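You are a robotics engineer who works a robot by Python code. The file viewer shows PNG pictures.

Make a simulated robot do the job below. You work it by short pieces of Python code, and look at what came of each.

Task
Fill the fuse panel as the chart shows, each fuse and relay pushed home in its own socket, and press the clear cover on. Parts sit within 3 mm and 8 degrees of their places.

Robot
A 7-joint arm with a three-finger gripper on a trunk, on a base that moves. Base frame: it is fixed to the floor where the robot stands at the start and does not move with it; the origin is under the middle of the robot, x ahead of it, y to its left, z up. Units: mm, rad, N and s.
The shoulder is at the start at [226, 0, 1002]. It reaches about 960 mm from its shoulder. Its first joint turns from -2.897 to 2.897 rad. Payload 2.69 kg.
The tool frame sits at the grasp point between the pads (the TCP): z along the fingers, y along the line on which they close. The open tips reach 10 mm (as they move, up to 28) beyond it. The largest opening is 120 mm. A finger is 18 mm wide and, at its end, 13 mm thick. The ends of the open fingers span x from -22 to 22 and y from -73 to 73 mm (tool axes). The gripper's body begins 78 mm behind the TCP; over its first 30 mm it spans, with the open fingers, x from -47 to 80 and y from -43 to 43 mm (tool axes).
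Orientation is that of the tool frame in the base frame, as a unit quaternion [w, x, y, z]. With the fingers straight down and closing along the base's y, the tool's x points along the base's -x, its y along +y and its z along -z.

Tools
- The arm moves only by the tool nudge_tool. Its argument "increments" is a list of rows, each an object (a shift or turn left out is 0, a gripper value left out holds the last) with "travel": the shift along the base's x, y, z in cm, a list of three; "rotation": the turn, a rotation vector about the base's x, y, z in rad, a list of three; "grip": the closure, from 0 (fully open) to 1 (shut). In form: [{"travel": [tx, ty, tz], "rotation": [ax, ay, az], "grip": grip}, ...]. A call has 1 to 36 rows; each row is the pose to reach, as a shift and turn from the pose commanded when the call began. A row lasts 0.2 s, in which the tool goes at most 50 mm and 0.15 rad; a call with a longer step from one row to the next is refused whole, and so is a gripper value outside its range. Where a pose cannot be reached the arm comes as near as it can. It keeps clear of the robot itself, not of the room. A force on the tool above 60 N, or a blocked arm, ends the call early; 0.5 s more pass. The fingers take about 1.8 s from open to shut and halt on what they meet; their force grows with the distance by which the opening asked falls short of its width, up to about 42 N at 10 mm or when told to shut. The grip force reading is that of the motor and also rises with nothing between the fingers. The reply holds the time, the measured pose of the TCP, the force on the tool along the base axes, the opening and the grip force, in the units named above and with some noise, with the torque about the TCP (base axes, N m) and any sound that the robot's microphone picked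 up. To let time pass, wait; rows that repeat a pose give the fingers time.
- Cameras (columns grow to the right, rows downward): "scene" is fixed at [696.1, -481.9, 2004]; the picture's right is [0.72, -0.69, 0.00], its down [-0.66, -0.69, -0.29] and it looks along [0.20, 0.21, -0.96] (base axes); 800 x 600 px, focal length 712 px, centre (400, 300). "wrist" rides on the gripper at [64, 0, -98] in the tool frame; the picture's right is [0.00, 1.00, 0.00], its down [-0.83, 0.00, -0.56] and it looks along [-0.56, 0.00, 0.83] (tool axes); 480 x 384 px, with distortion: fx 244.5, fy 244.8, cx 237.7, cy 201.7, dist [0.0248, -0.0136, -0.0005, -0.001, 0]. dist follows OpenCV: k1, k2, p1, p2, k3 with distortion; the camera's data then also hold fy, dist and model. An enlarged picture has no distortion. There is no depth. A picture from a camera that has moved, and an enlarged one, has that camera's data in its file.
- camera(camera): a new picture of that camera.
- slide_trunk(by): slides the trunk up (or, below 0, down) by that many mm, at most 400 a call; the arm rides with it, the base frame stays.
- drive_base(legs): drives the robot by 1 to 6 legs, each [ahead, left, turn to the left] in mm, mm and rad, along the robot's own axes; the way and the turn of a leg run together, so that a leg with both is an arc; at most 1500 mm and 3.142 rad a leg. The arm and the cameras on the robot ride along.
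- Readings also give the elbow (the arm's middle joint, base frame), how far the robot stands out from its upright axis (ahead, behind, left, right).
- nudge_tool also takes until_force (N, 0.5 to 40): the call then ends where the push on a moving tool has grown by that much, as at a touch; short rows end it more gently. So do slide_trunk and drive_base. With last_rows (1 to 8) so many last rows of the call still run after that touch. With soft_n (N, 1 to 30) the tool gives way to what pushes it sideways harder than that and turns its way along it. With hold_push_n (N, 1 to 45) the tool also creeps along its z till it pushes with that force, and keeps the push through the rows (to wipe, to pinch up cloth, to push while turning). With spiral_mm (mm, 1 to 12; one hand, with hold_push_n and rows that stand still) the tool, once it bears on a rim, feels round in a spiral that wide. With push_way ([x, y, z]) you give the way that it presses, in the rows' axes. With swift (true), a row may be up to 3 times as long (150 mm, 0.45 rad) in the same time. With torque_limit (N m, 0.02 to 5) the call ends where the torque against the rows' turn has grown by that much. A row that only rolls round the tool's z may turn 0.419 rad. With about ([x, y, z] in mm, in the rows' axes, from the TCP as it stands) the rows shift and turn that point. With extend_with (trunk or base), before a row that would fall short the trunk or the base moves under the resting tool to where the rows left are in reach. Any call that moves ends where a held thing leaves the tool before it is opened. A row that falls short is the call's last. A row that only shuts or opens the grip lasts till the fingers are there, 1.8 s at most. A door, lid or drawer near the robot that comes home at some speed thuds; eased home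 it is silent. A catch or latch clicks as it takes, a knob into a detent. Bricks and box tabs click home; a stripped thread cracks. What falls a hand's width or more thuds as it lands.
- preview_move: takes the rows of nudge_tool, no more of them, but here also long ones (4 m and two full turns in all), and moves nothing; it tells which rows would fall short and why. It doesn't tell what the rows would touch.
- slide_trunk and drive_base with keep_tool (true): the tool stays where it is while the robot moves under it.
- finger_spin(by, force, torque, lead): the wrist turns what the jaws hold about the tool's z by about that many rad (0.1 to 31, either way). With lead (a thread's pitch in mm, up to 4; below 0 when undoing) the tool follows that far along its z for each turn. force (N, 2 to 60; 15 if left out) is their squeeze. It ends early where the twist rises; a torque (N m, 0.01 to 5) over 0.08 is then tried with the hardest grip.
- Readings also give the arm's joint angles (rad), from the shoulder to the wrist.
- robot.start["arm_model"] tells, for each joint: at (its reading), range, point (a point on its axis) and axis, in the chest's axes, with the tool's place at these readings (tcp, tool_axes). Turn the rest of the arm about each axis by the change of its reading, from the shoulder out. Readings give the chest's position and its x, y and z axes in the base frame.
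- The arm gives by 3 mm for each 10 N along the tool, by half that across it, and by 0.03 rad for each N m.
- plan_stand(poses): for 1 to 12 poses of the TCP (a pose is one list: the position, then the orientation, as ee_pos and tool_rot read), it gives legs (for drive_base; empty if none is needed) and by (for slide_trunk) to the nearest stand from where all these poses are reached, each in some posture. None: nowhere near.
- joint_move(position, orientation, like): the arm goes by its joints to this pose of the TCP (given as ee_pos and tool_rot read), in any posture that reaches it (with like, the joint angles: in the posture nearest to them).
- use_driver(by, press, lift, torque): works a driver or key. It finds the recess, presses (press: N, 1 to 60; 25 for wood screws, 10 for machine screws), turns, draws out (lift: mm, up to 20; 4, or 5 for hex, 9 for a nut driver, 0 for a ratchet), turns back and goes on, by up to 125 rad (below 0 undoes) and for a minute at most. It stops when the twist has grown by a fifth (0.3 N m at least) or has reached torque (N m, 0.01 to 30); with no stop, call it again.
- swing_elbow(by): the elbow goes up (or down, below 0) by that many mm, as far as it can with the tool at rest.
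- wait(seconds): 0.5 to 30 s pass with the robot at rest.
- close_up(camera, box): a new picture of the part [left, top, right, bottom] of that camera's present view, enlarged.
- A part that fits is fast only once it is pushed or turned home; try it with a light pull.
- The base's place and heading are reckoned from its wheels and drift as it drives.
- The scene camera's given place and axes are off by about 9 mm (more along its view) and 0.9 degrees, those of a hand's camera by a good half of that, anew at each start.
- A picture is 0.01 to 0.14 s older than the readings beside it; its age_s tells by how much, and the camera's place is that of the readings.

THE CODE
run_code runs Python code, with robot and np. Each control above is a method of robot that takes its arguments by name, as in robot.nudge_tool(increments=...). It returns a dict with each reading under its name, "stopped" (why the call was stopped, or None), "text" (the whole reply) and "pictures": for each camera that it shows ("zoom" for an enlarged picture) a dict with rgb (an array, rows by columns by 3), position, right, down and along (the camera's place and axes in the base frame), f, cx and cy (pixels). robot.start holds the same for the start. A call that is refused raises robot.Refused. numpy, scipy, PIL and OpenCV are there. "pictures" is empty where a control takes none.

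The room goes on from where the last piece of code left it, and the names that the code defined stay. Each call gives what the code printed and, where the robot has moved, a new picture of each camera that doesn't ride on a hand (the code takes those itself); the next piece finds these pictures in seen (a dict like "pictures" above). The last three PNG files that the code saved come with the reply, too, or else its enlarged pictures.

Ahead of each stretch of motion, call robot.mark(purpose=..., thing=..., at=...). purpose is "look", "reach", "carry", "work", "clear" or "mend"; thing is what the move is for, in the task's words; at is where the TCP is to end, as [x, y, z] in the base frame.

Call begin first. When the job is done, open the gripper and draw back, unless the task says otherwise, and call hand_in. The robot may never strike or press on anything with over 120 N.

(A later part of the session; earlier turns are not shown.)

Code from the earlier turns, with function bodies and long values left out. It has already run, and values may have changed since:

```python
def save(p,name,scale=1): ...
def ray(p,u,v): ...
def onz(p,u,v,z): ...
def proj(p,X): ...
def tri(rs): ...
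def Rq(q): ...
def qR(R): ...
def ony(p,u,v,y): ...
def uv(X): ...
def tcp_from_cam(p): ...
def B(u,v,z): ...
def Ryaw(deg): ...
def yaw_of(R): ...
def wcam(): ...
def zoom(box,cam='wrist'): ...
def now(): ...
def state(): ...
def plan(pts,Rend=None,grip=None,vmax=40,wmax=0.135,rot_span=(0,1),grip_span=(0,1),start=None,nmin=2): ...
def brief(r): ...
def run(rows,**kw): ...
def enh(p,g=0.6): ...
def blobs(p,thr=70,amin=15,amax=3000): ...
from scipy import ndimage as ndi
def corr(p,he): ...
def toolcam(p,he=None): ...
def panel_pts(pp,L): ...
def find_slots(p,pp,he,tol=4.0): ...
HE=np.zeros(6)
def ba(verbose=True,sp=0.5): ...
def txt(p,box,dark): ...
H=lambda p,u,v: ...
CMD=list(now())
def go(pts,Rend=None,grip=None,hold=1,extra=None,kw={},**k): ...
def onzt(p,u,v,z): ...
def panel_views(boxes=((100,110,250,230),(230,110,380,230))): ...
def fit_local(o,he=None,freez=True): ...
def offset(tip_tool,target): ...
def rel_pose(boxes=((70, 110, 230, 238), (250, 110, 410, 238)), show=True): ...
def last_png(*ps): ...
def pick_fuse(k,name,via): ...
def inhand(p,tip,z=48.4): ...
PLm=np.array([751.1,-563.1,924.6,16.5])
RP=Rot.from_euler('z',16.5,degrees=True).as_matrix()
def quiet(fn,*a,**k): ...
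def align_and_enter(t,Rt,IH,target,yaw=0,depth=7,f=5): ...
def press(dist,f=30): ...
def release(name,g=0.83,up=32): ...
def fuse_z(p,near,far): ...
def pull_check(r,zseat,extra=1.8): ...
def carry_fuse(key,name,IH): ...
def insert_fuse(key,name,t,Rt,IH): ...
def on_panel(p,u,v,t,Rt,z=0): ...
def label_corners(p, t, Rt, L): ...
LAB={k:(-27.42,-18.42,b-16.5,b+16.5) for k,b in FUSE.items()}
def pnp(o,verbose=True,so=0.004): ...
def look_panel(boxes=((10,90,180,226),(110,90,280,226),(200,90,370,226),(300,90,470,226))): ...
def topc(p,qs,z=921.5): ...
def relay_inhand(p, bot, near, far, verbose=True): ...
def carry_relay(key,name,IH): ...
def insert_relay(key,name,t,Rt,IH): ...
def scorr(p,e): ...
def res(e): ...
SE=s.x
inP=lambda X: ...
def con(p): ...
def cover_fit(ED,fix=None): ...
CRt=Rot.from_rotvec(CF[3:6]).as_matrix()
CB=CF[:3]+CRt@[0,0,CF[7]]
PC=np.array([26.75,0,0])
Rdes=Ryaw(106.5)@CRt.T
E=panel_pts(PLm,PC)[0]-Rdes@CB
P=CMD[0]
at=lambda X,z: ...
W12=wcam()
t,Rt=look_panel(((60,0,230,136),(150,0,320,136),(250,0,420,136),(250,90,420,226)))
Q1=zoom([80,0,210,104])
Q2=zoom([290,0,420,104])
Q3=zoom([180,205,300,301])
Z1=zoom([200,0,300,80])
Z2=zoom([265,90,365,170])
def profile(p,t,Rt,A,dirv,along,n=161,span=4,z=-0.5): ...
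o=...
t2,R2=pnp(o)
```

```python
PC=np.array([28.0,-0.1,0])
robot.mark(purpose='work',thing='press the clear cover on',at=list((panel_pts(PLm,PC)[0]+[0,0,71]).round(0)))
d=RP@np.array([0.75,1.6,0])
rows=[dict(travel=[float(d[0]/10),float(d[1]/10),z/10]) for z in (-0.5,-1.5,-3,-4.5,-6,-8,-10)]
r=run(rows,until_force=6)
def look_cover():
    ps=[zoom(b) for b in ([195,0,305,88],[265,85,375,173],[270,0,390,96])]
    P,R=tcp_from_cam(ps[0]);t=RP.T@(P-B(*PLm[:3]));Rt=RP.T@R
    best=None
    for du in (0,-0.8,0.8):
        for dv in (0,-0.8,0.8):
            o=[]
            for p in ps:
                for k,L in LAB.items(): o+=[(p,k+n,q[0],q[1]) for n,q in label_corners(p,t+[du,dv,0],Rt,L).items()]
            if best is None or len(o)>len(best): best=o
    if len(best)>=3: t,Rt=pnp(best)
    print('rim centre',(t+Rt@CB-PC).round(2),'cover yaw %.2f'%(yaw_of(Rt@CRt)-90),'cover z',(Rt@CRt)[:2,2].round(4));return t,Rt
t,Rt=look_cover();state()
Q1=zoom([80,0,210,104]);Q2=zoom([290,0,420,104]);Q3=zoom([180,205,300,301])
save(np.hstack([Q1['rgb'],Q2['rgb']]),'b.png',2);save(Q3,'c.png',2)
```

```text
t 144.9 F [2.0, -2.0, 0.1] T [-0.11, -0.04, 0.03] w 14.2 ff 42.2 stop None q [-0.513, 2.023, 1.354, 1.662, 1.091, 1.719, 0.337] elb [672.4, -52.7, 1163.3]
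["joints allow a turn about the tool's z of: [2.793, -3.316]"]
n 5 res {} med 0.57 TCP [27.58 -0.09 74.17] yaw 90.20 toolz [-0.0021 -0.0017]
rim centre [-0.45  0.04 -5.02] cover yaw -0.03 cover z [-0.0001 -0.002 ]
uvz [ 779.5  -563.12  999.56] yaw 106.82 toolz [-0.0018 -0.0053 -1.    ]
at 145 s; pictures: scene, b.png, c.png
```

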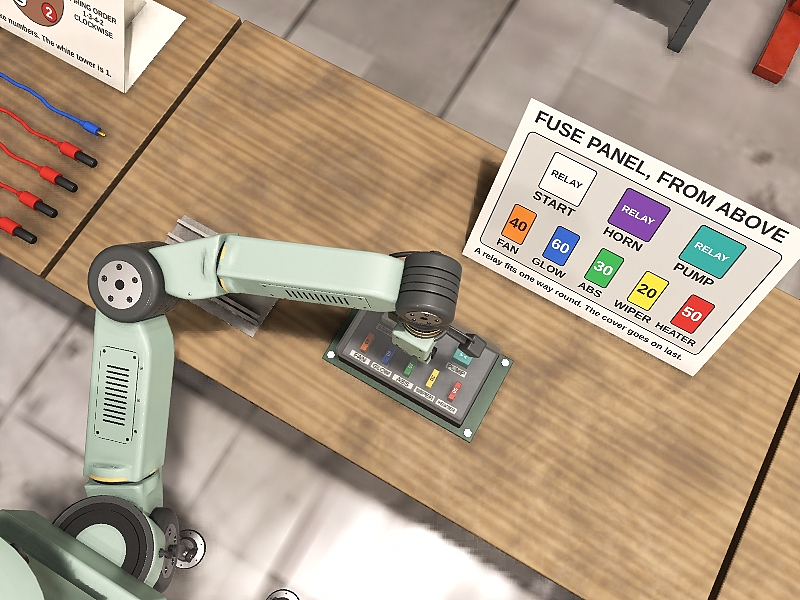

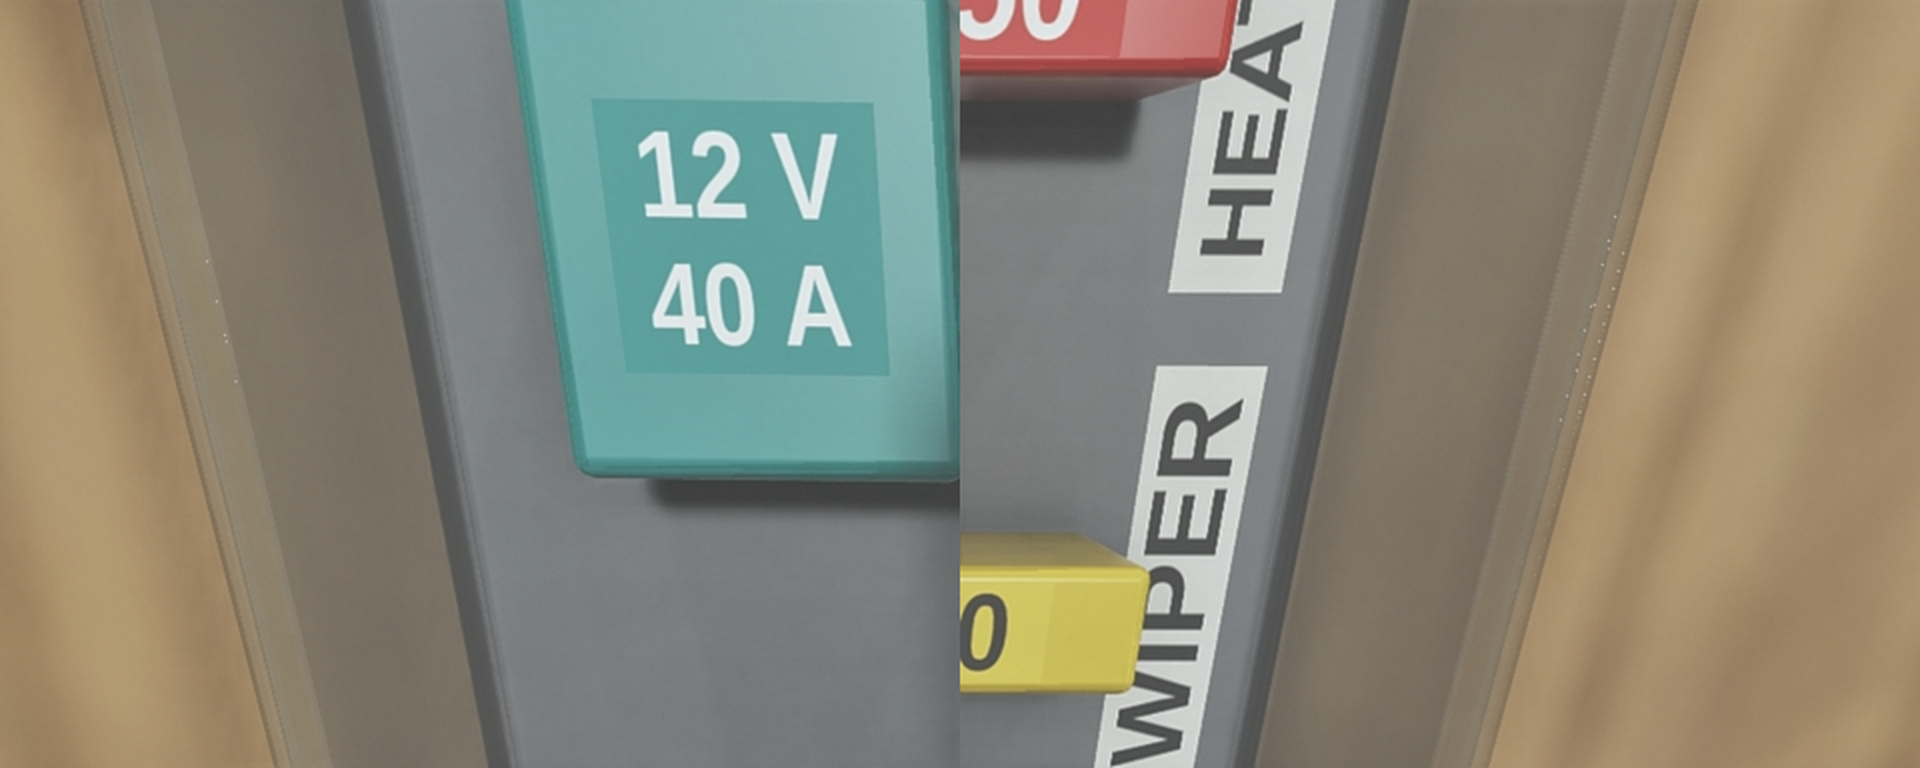

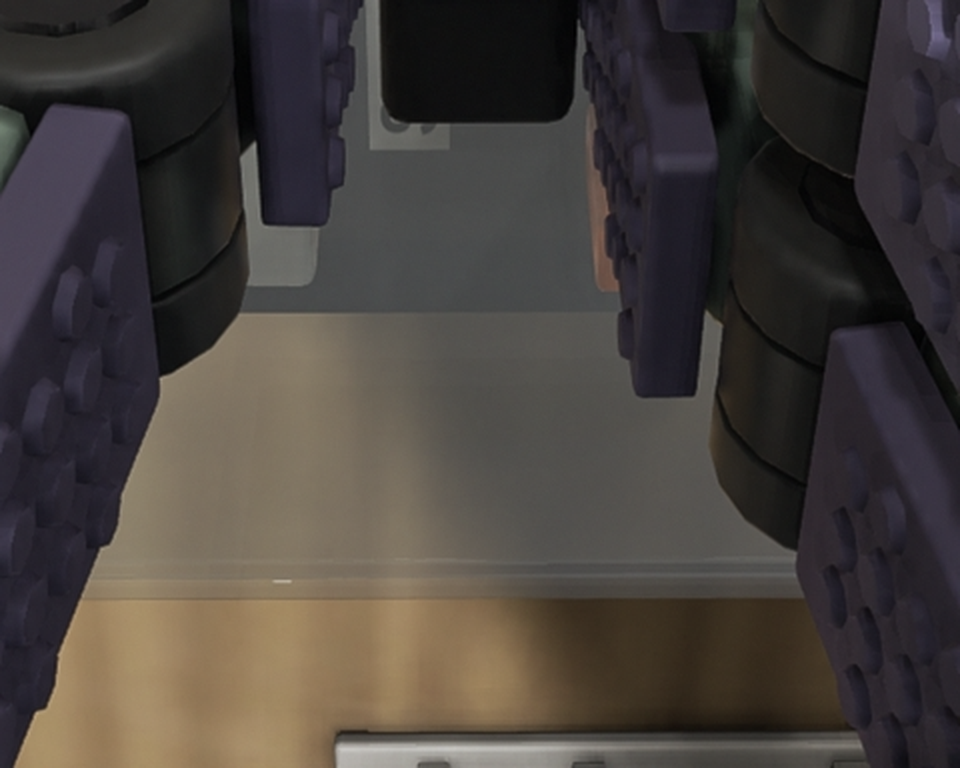

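```python
r=press(15,f=35)
t,Rt=look_cover();state()
Q1=zoom([80,0,210,104]);Q2=zoom([290,0,420,104]);Q3=zoom([180,205,300,301])
zs_=zoom([315,275,525,445],'scene')
save(np.hstack([Q1['rgb'],Q2['rgb']]),'a.png',2);save(Q3,'b.png',2);save(zs_,'c.png',1.5)
```

```text
t 146.2 F [7.3, -1.7, 29.8] T [0.19, 0.08, 0.01] w 14.2 ff 41.8 stop None q [-0.508, 2.019, 1.36, 1.665, 1.101, 1.714, 0.333] elb [673.1, -56.0, 1163.5]
["joints allow a turn about the tool's z of: [2.793, -3.316]", 'heard: snap']
n 5 res {} med 0.38 TCP [27.61 -0.97 72.7 ] yaw 90.23 toolz [ 0.0064 -0.    ]
rim centre [ 0.26 -0.71 -6.49] cover yaw 0.00 cover z [ 0.0085 -0.0003]
uvz [ 779.71 -564.44  996.95] yaw 106.71 toolz [ 0.0065 -0.0039 -1.    ]
at 146 s; pictures: scene, a.png, b.png, c.png
```

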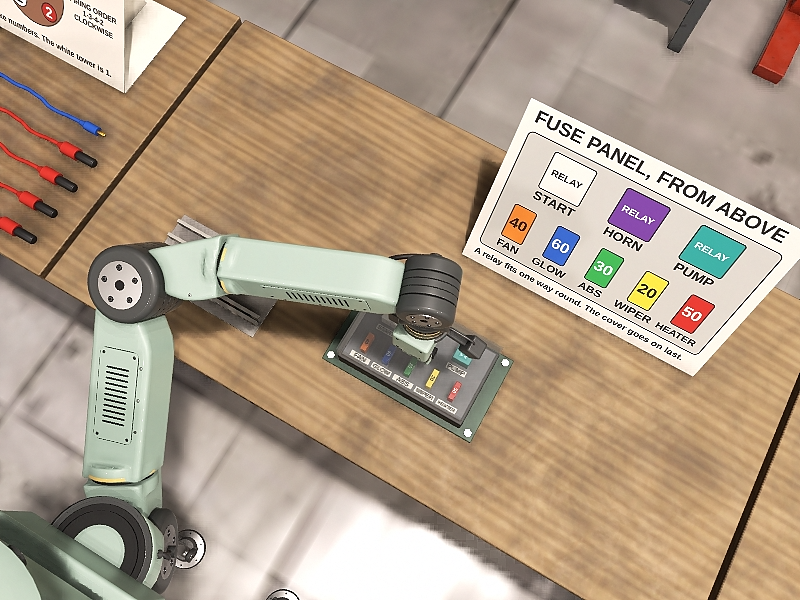

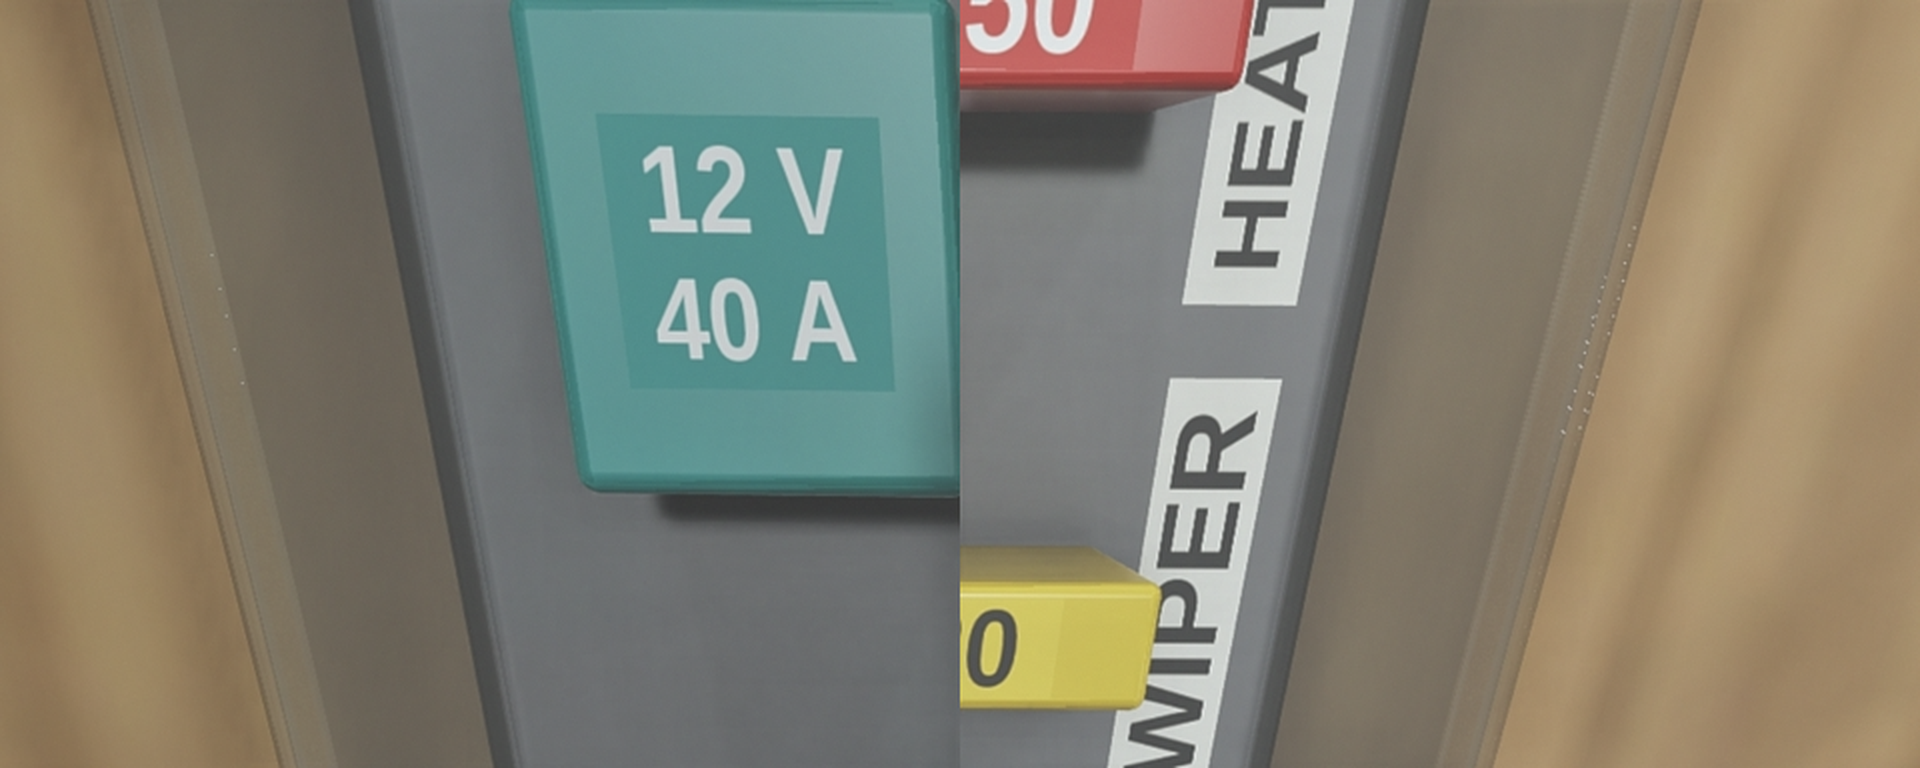

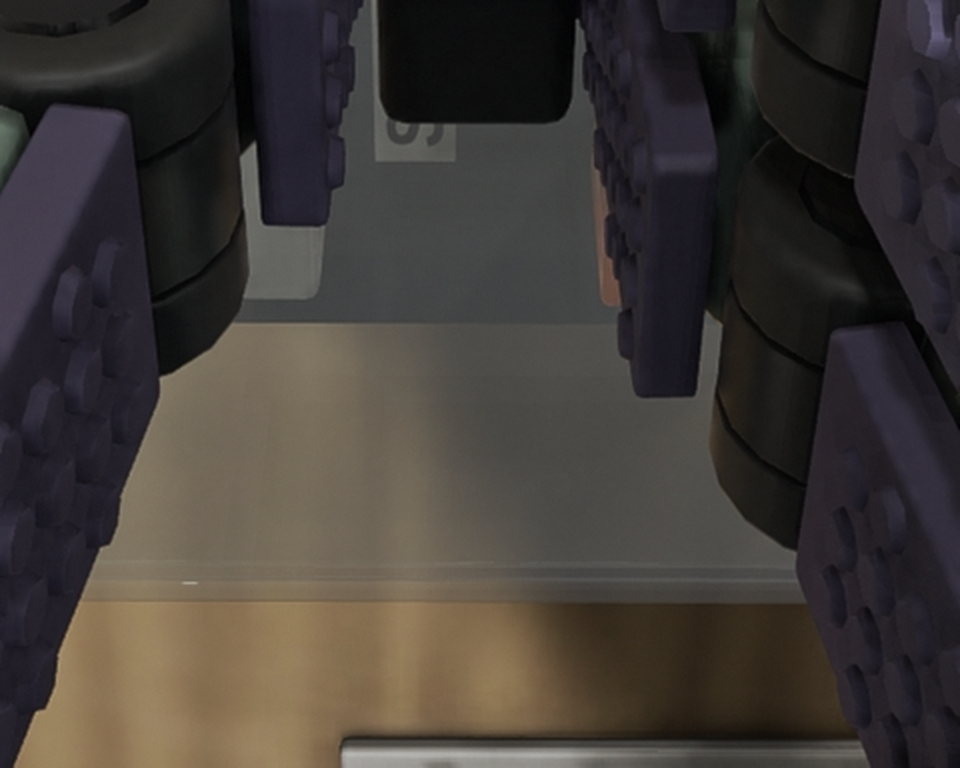

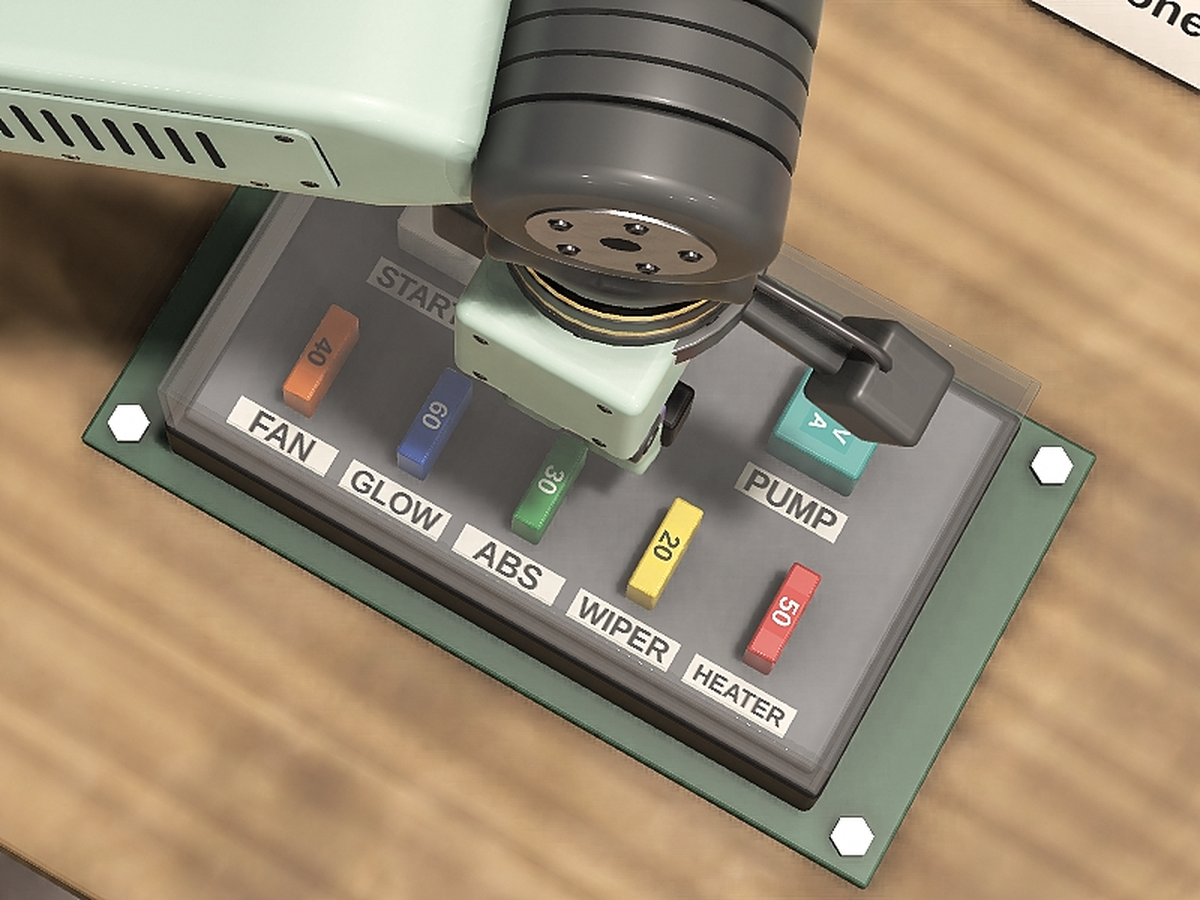

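```python
robot.mark(purpose='work',thing='check the clear cover with a light pull',at=list(now()[0].round(0)))
up=29.8/2.3+3
r=run([dict(travel=[0,0,float(z)/10]) for z in (up*0.5,up,up)])
t,Rt=look_cover();state()
Q1=zoom([80,0,210,104]);Q2=zoom([290,0,420,104]);Q3=zoom([180,205,300,301])
save(np.hstack([Q1['rgb'],Q2['rgb']]),'a.png',2);save(Q3,'b.png',2)
```

```text
t 146.9 F [3.8, -4.7, -5.1] T [0.03, -0.31, 0.06] w 14.2 ff 42.0 stop None q [-0.513, 2.025, 1.354, 1.669, 1.096, 1.716, 0.332] elb [672.0, -54.3, 1165.4]
["joints allow a turn about the tool's z of: [2.793, -3.316]"]
n 5 res {} med 0.42 TCP [27.66 -0.96 72.7 ] yaw 90.22 toolz [ 0.0058 -0.0002]
rim centre [ 0.26 -0.71 -6.49] cover yaw -0.00 cover z [ 0.0079 -0.0005]
uvz [ 779.78 -564.38  996.94] yaw 106.71 toolz [ 0.0059 -0.0041 -1.    ]
at 147 s; pictures: scene, a.png, b.png
```

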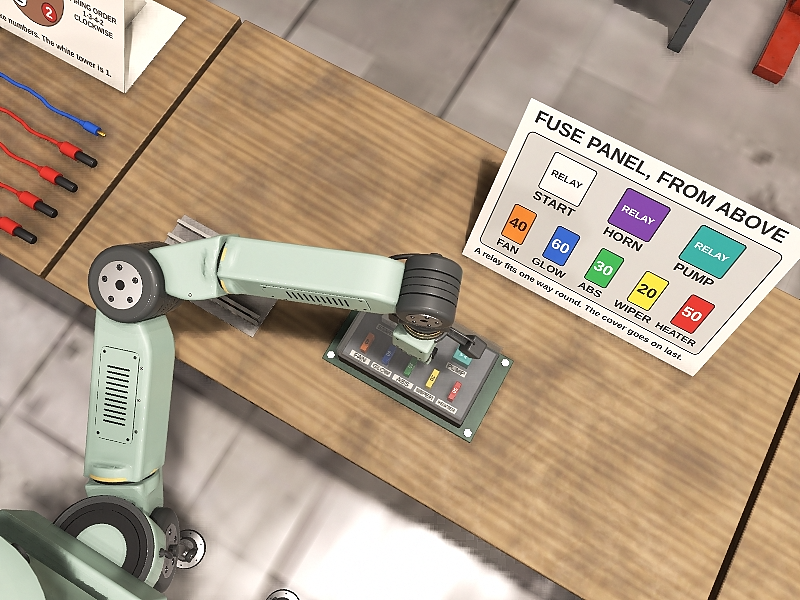

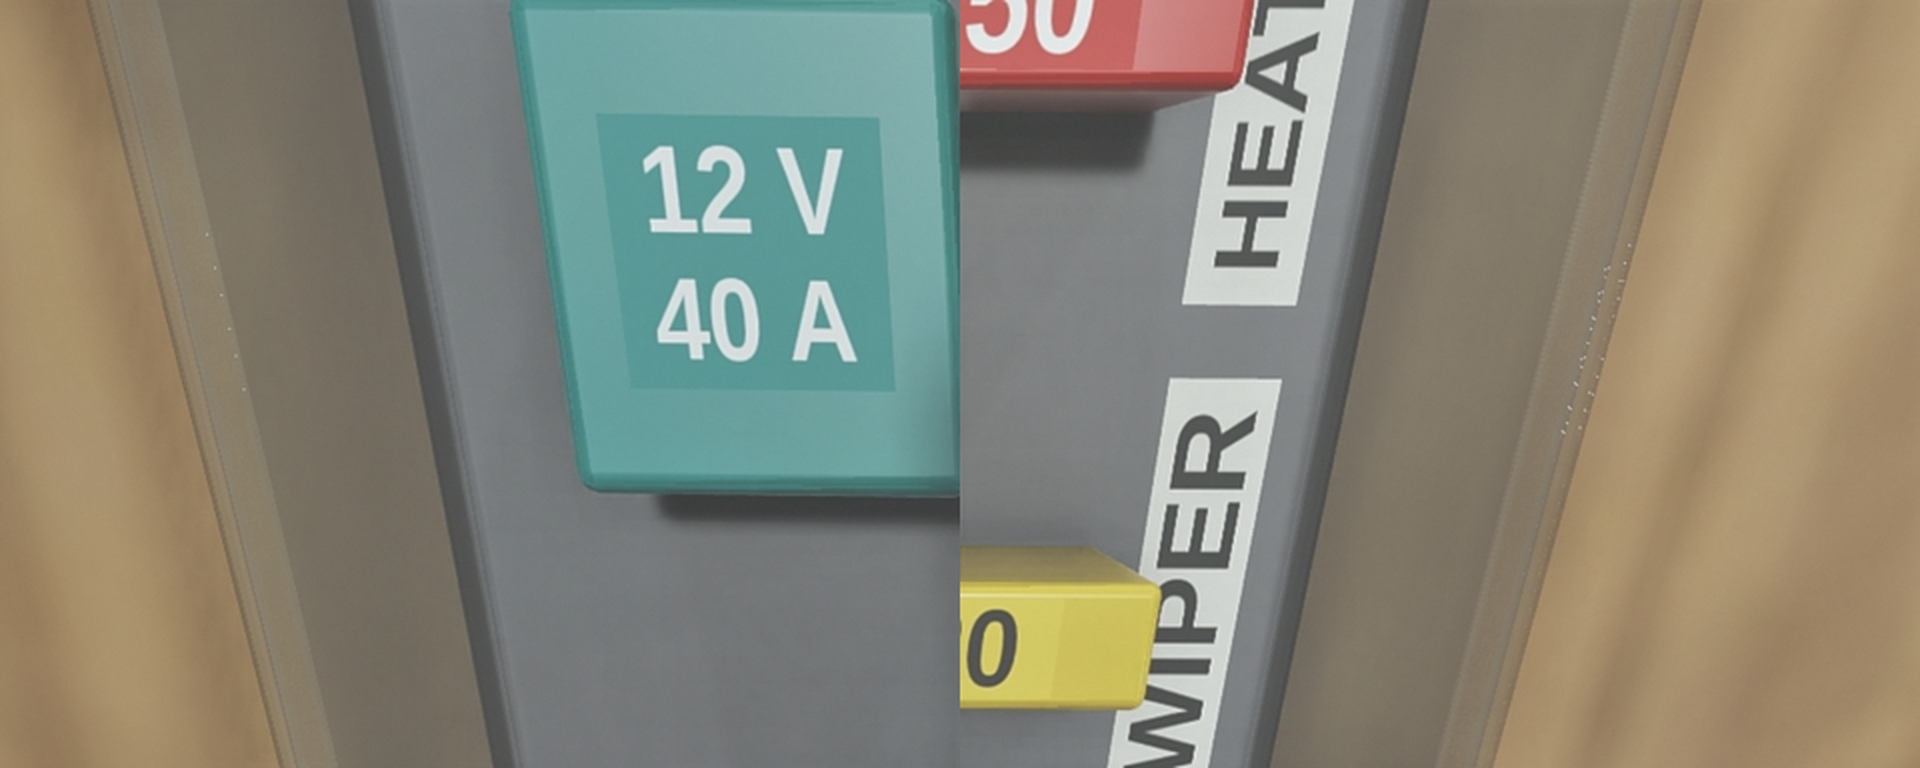

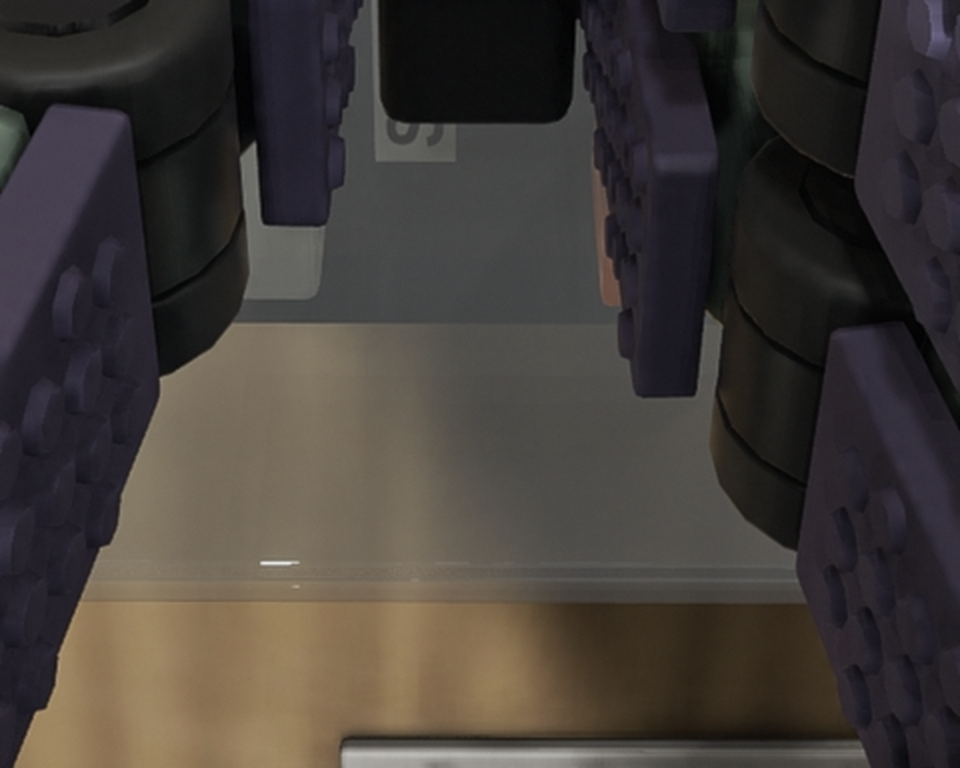

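```python
CMD[:]=[now()[0]+[0,0,2],Ryaw(106.7)]
End=B(575,-563,1045)
robot.mark(purpose='clear',thing='clear cover',at=list(End.round(0)))
r=run([dict(grip=0.76)])
P=CMD[0]
r=go([P+[0,0,30],P+B(-40,0,58),End],Ryaw(45),grip=0.0,rot_span=(0.3,1),grip_span=(0.2,1),hold=0)
W13=wcam();zf=zoom([315,265,525,445],'scene')
q=proj(corr(W13,HE),panel_pts(PLm,[(-35,-107,-8),(-35,107,-8),(-35,0,-8)]));print(q)
save(W13,'a.png',2);save(zf,'b.png',1.5)
```

```text
t 148.8 F [0.0, -0.2, 0.2] T [0.02, 0.02, 0.01] w 28.8 ff 0.2 stop None q [-0.511, 2.023, 1.356, 1.667, 1.098, 1.716, 0.332] elb [674.3, -55.6, 1164.1]
['mean force: [-0.16, -0.16, -0.86]', "joints allow a turn about the tool's z of: [2.793, -3.316]"]
t 151.6 F [0.1, 0.0, -0.6] T [0.0, 0.03, -0.01] w 119.7 ff 0.1 stop None q [-0.513, 1.944, 0.909, 2.11, 0.88, 1.881, 0.813] elb [670.5, -45.3, 1152.6]
["joints allow a turn about the tool's z of: [2.269, -4.014]"]
[[ 83.54753302 186.80289857]
 [256.38017526 253.70727208]
 [179.16017889 223.70544345]]
at 152 s; pictures: scene, a.png, b.png
```

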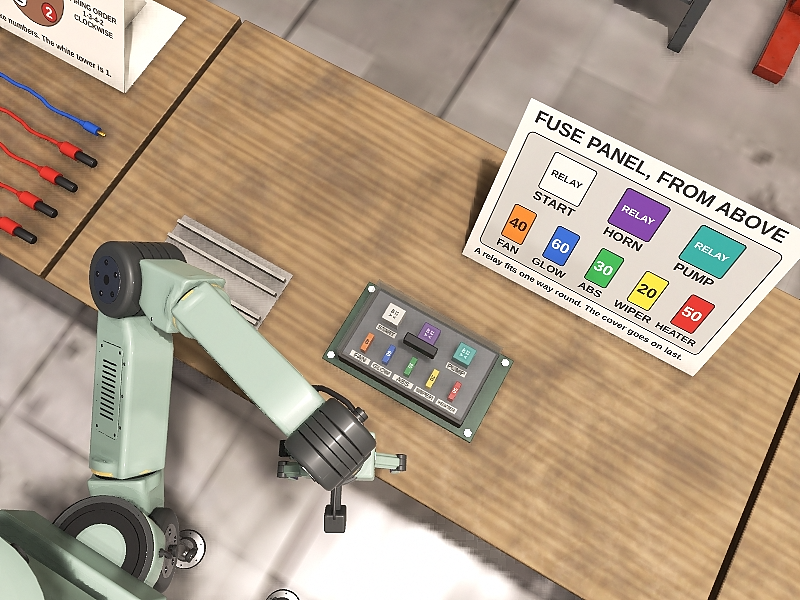

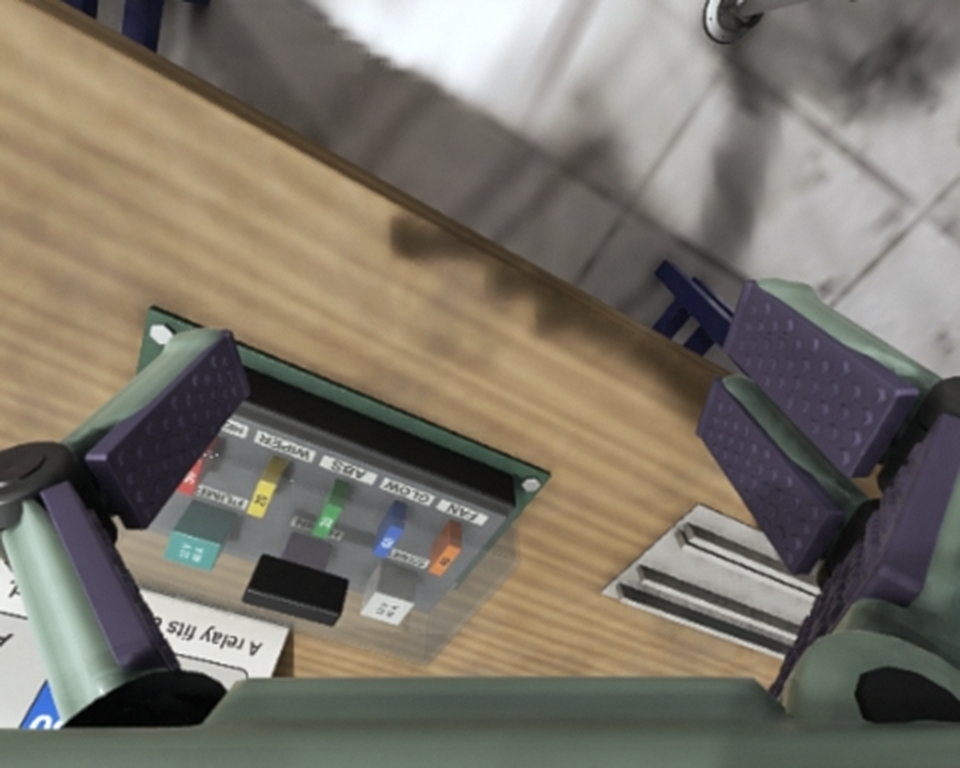

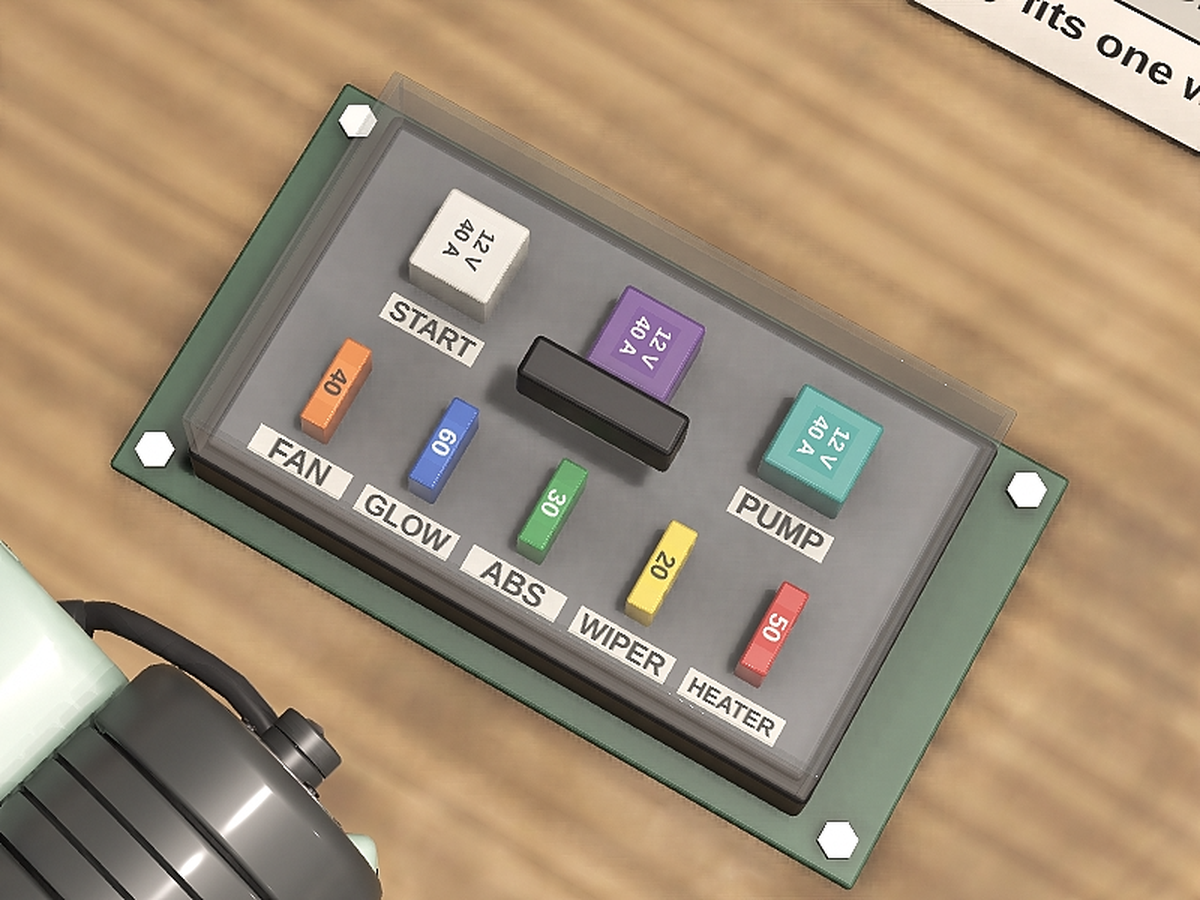

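```python
F1=zoom([205,220,285,284]);F2=zoom([118,185,208,257])
save(enh(F1,0.7),'a.png',2);save(enh(F2,0.7),'b.png',2)
sF=scorr(zf,SE)
print([inP(onz(sF,u/1.5-.17,v/1.5-.17,PLm[2]+36.5)) for u,v in [(184,419),(398,72),(1017,412),(812,766)]])
```

```text
[array([-35.1, 106.8,  36.5]), array([ 91.2, 106.7,  36.5]), array([  91.2, -107.8,   36.5]), array([ -32.2, -104.8,   36.5])]
at 152 s; pictures: a.png, b.png
```

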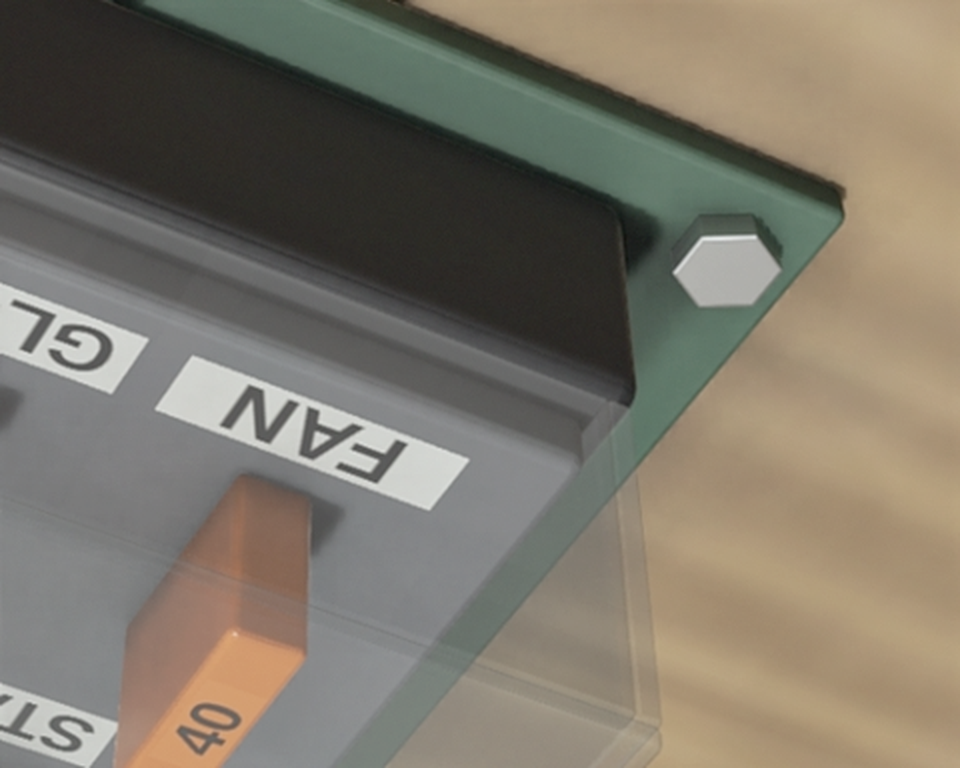

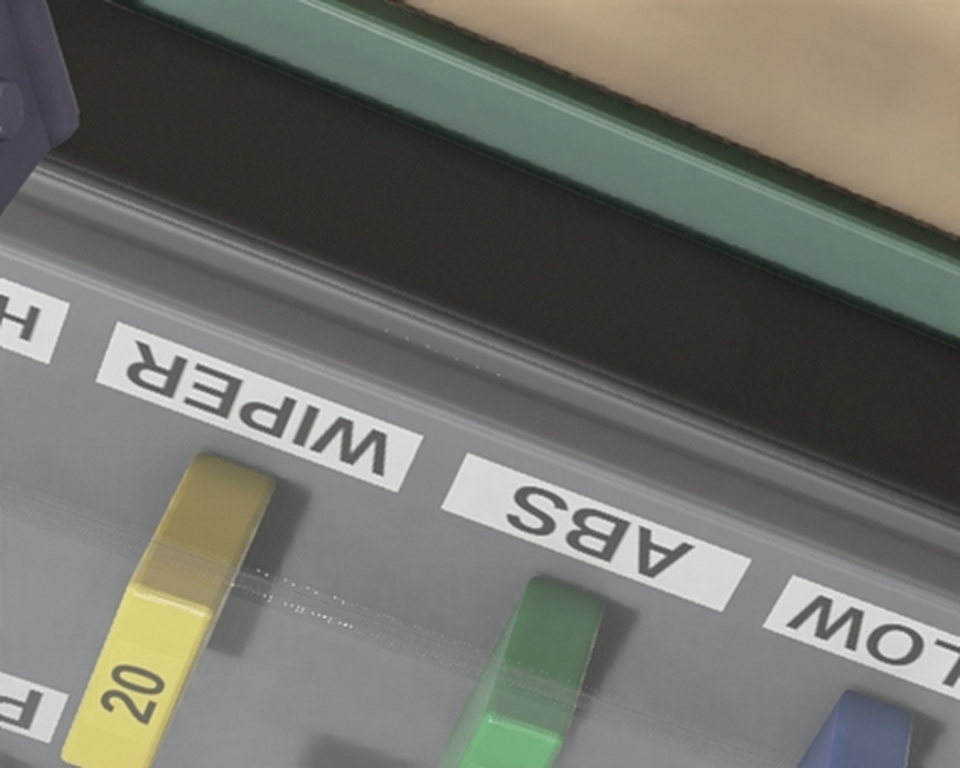

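Request:
hand_in()

```text
Handed in.
```

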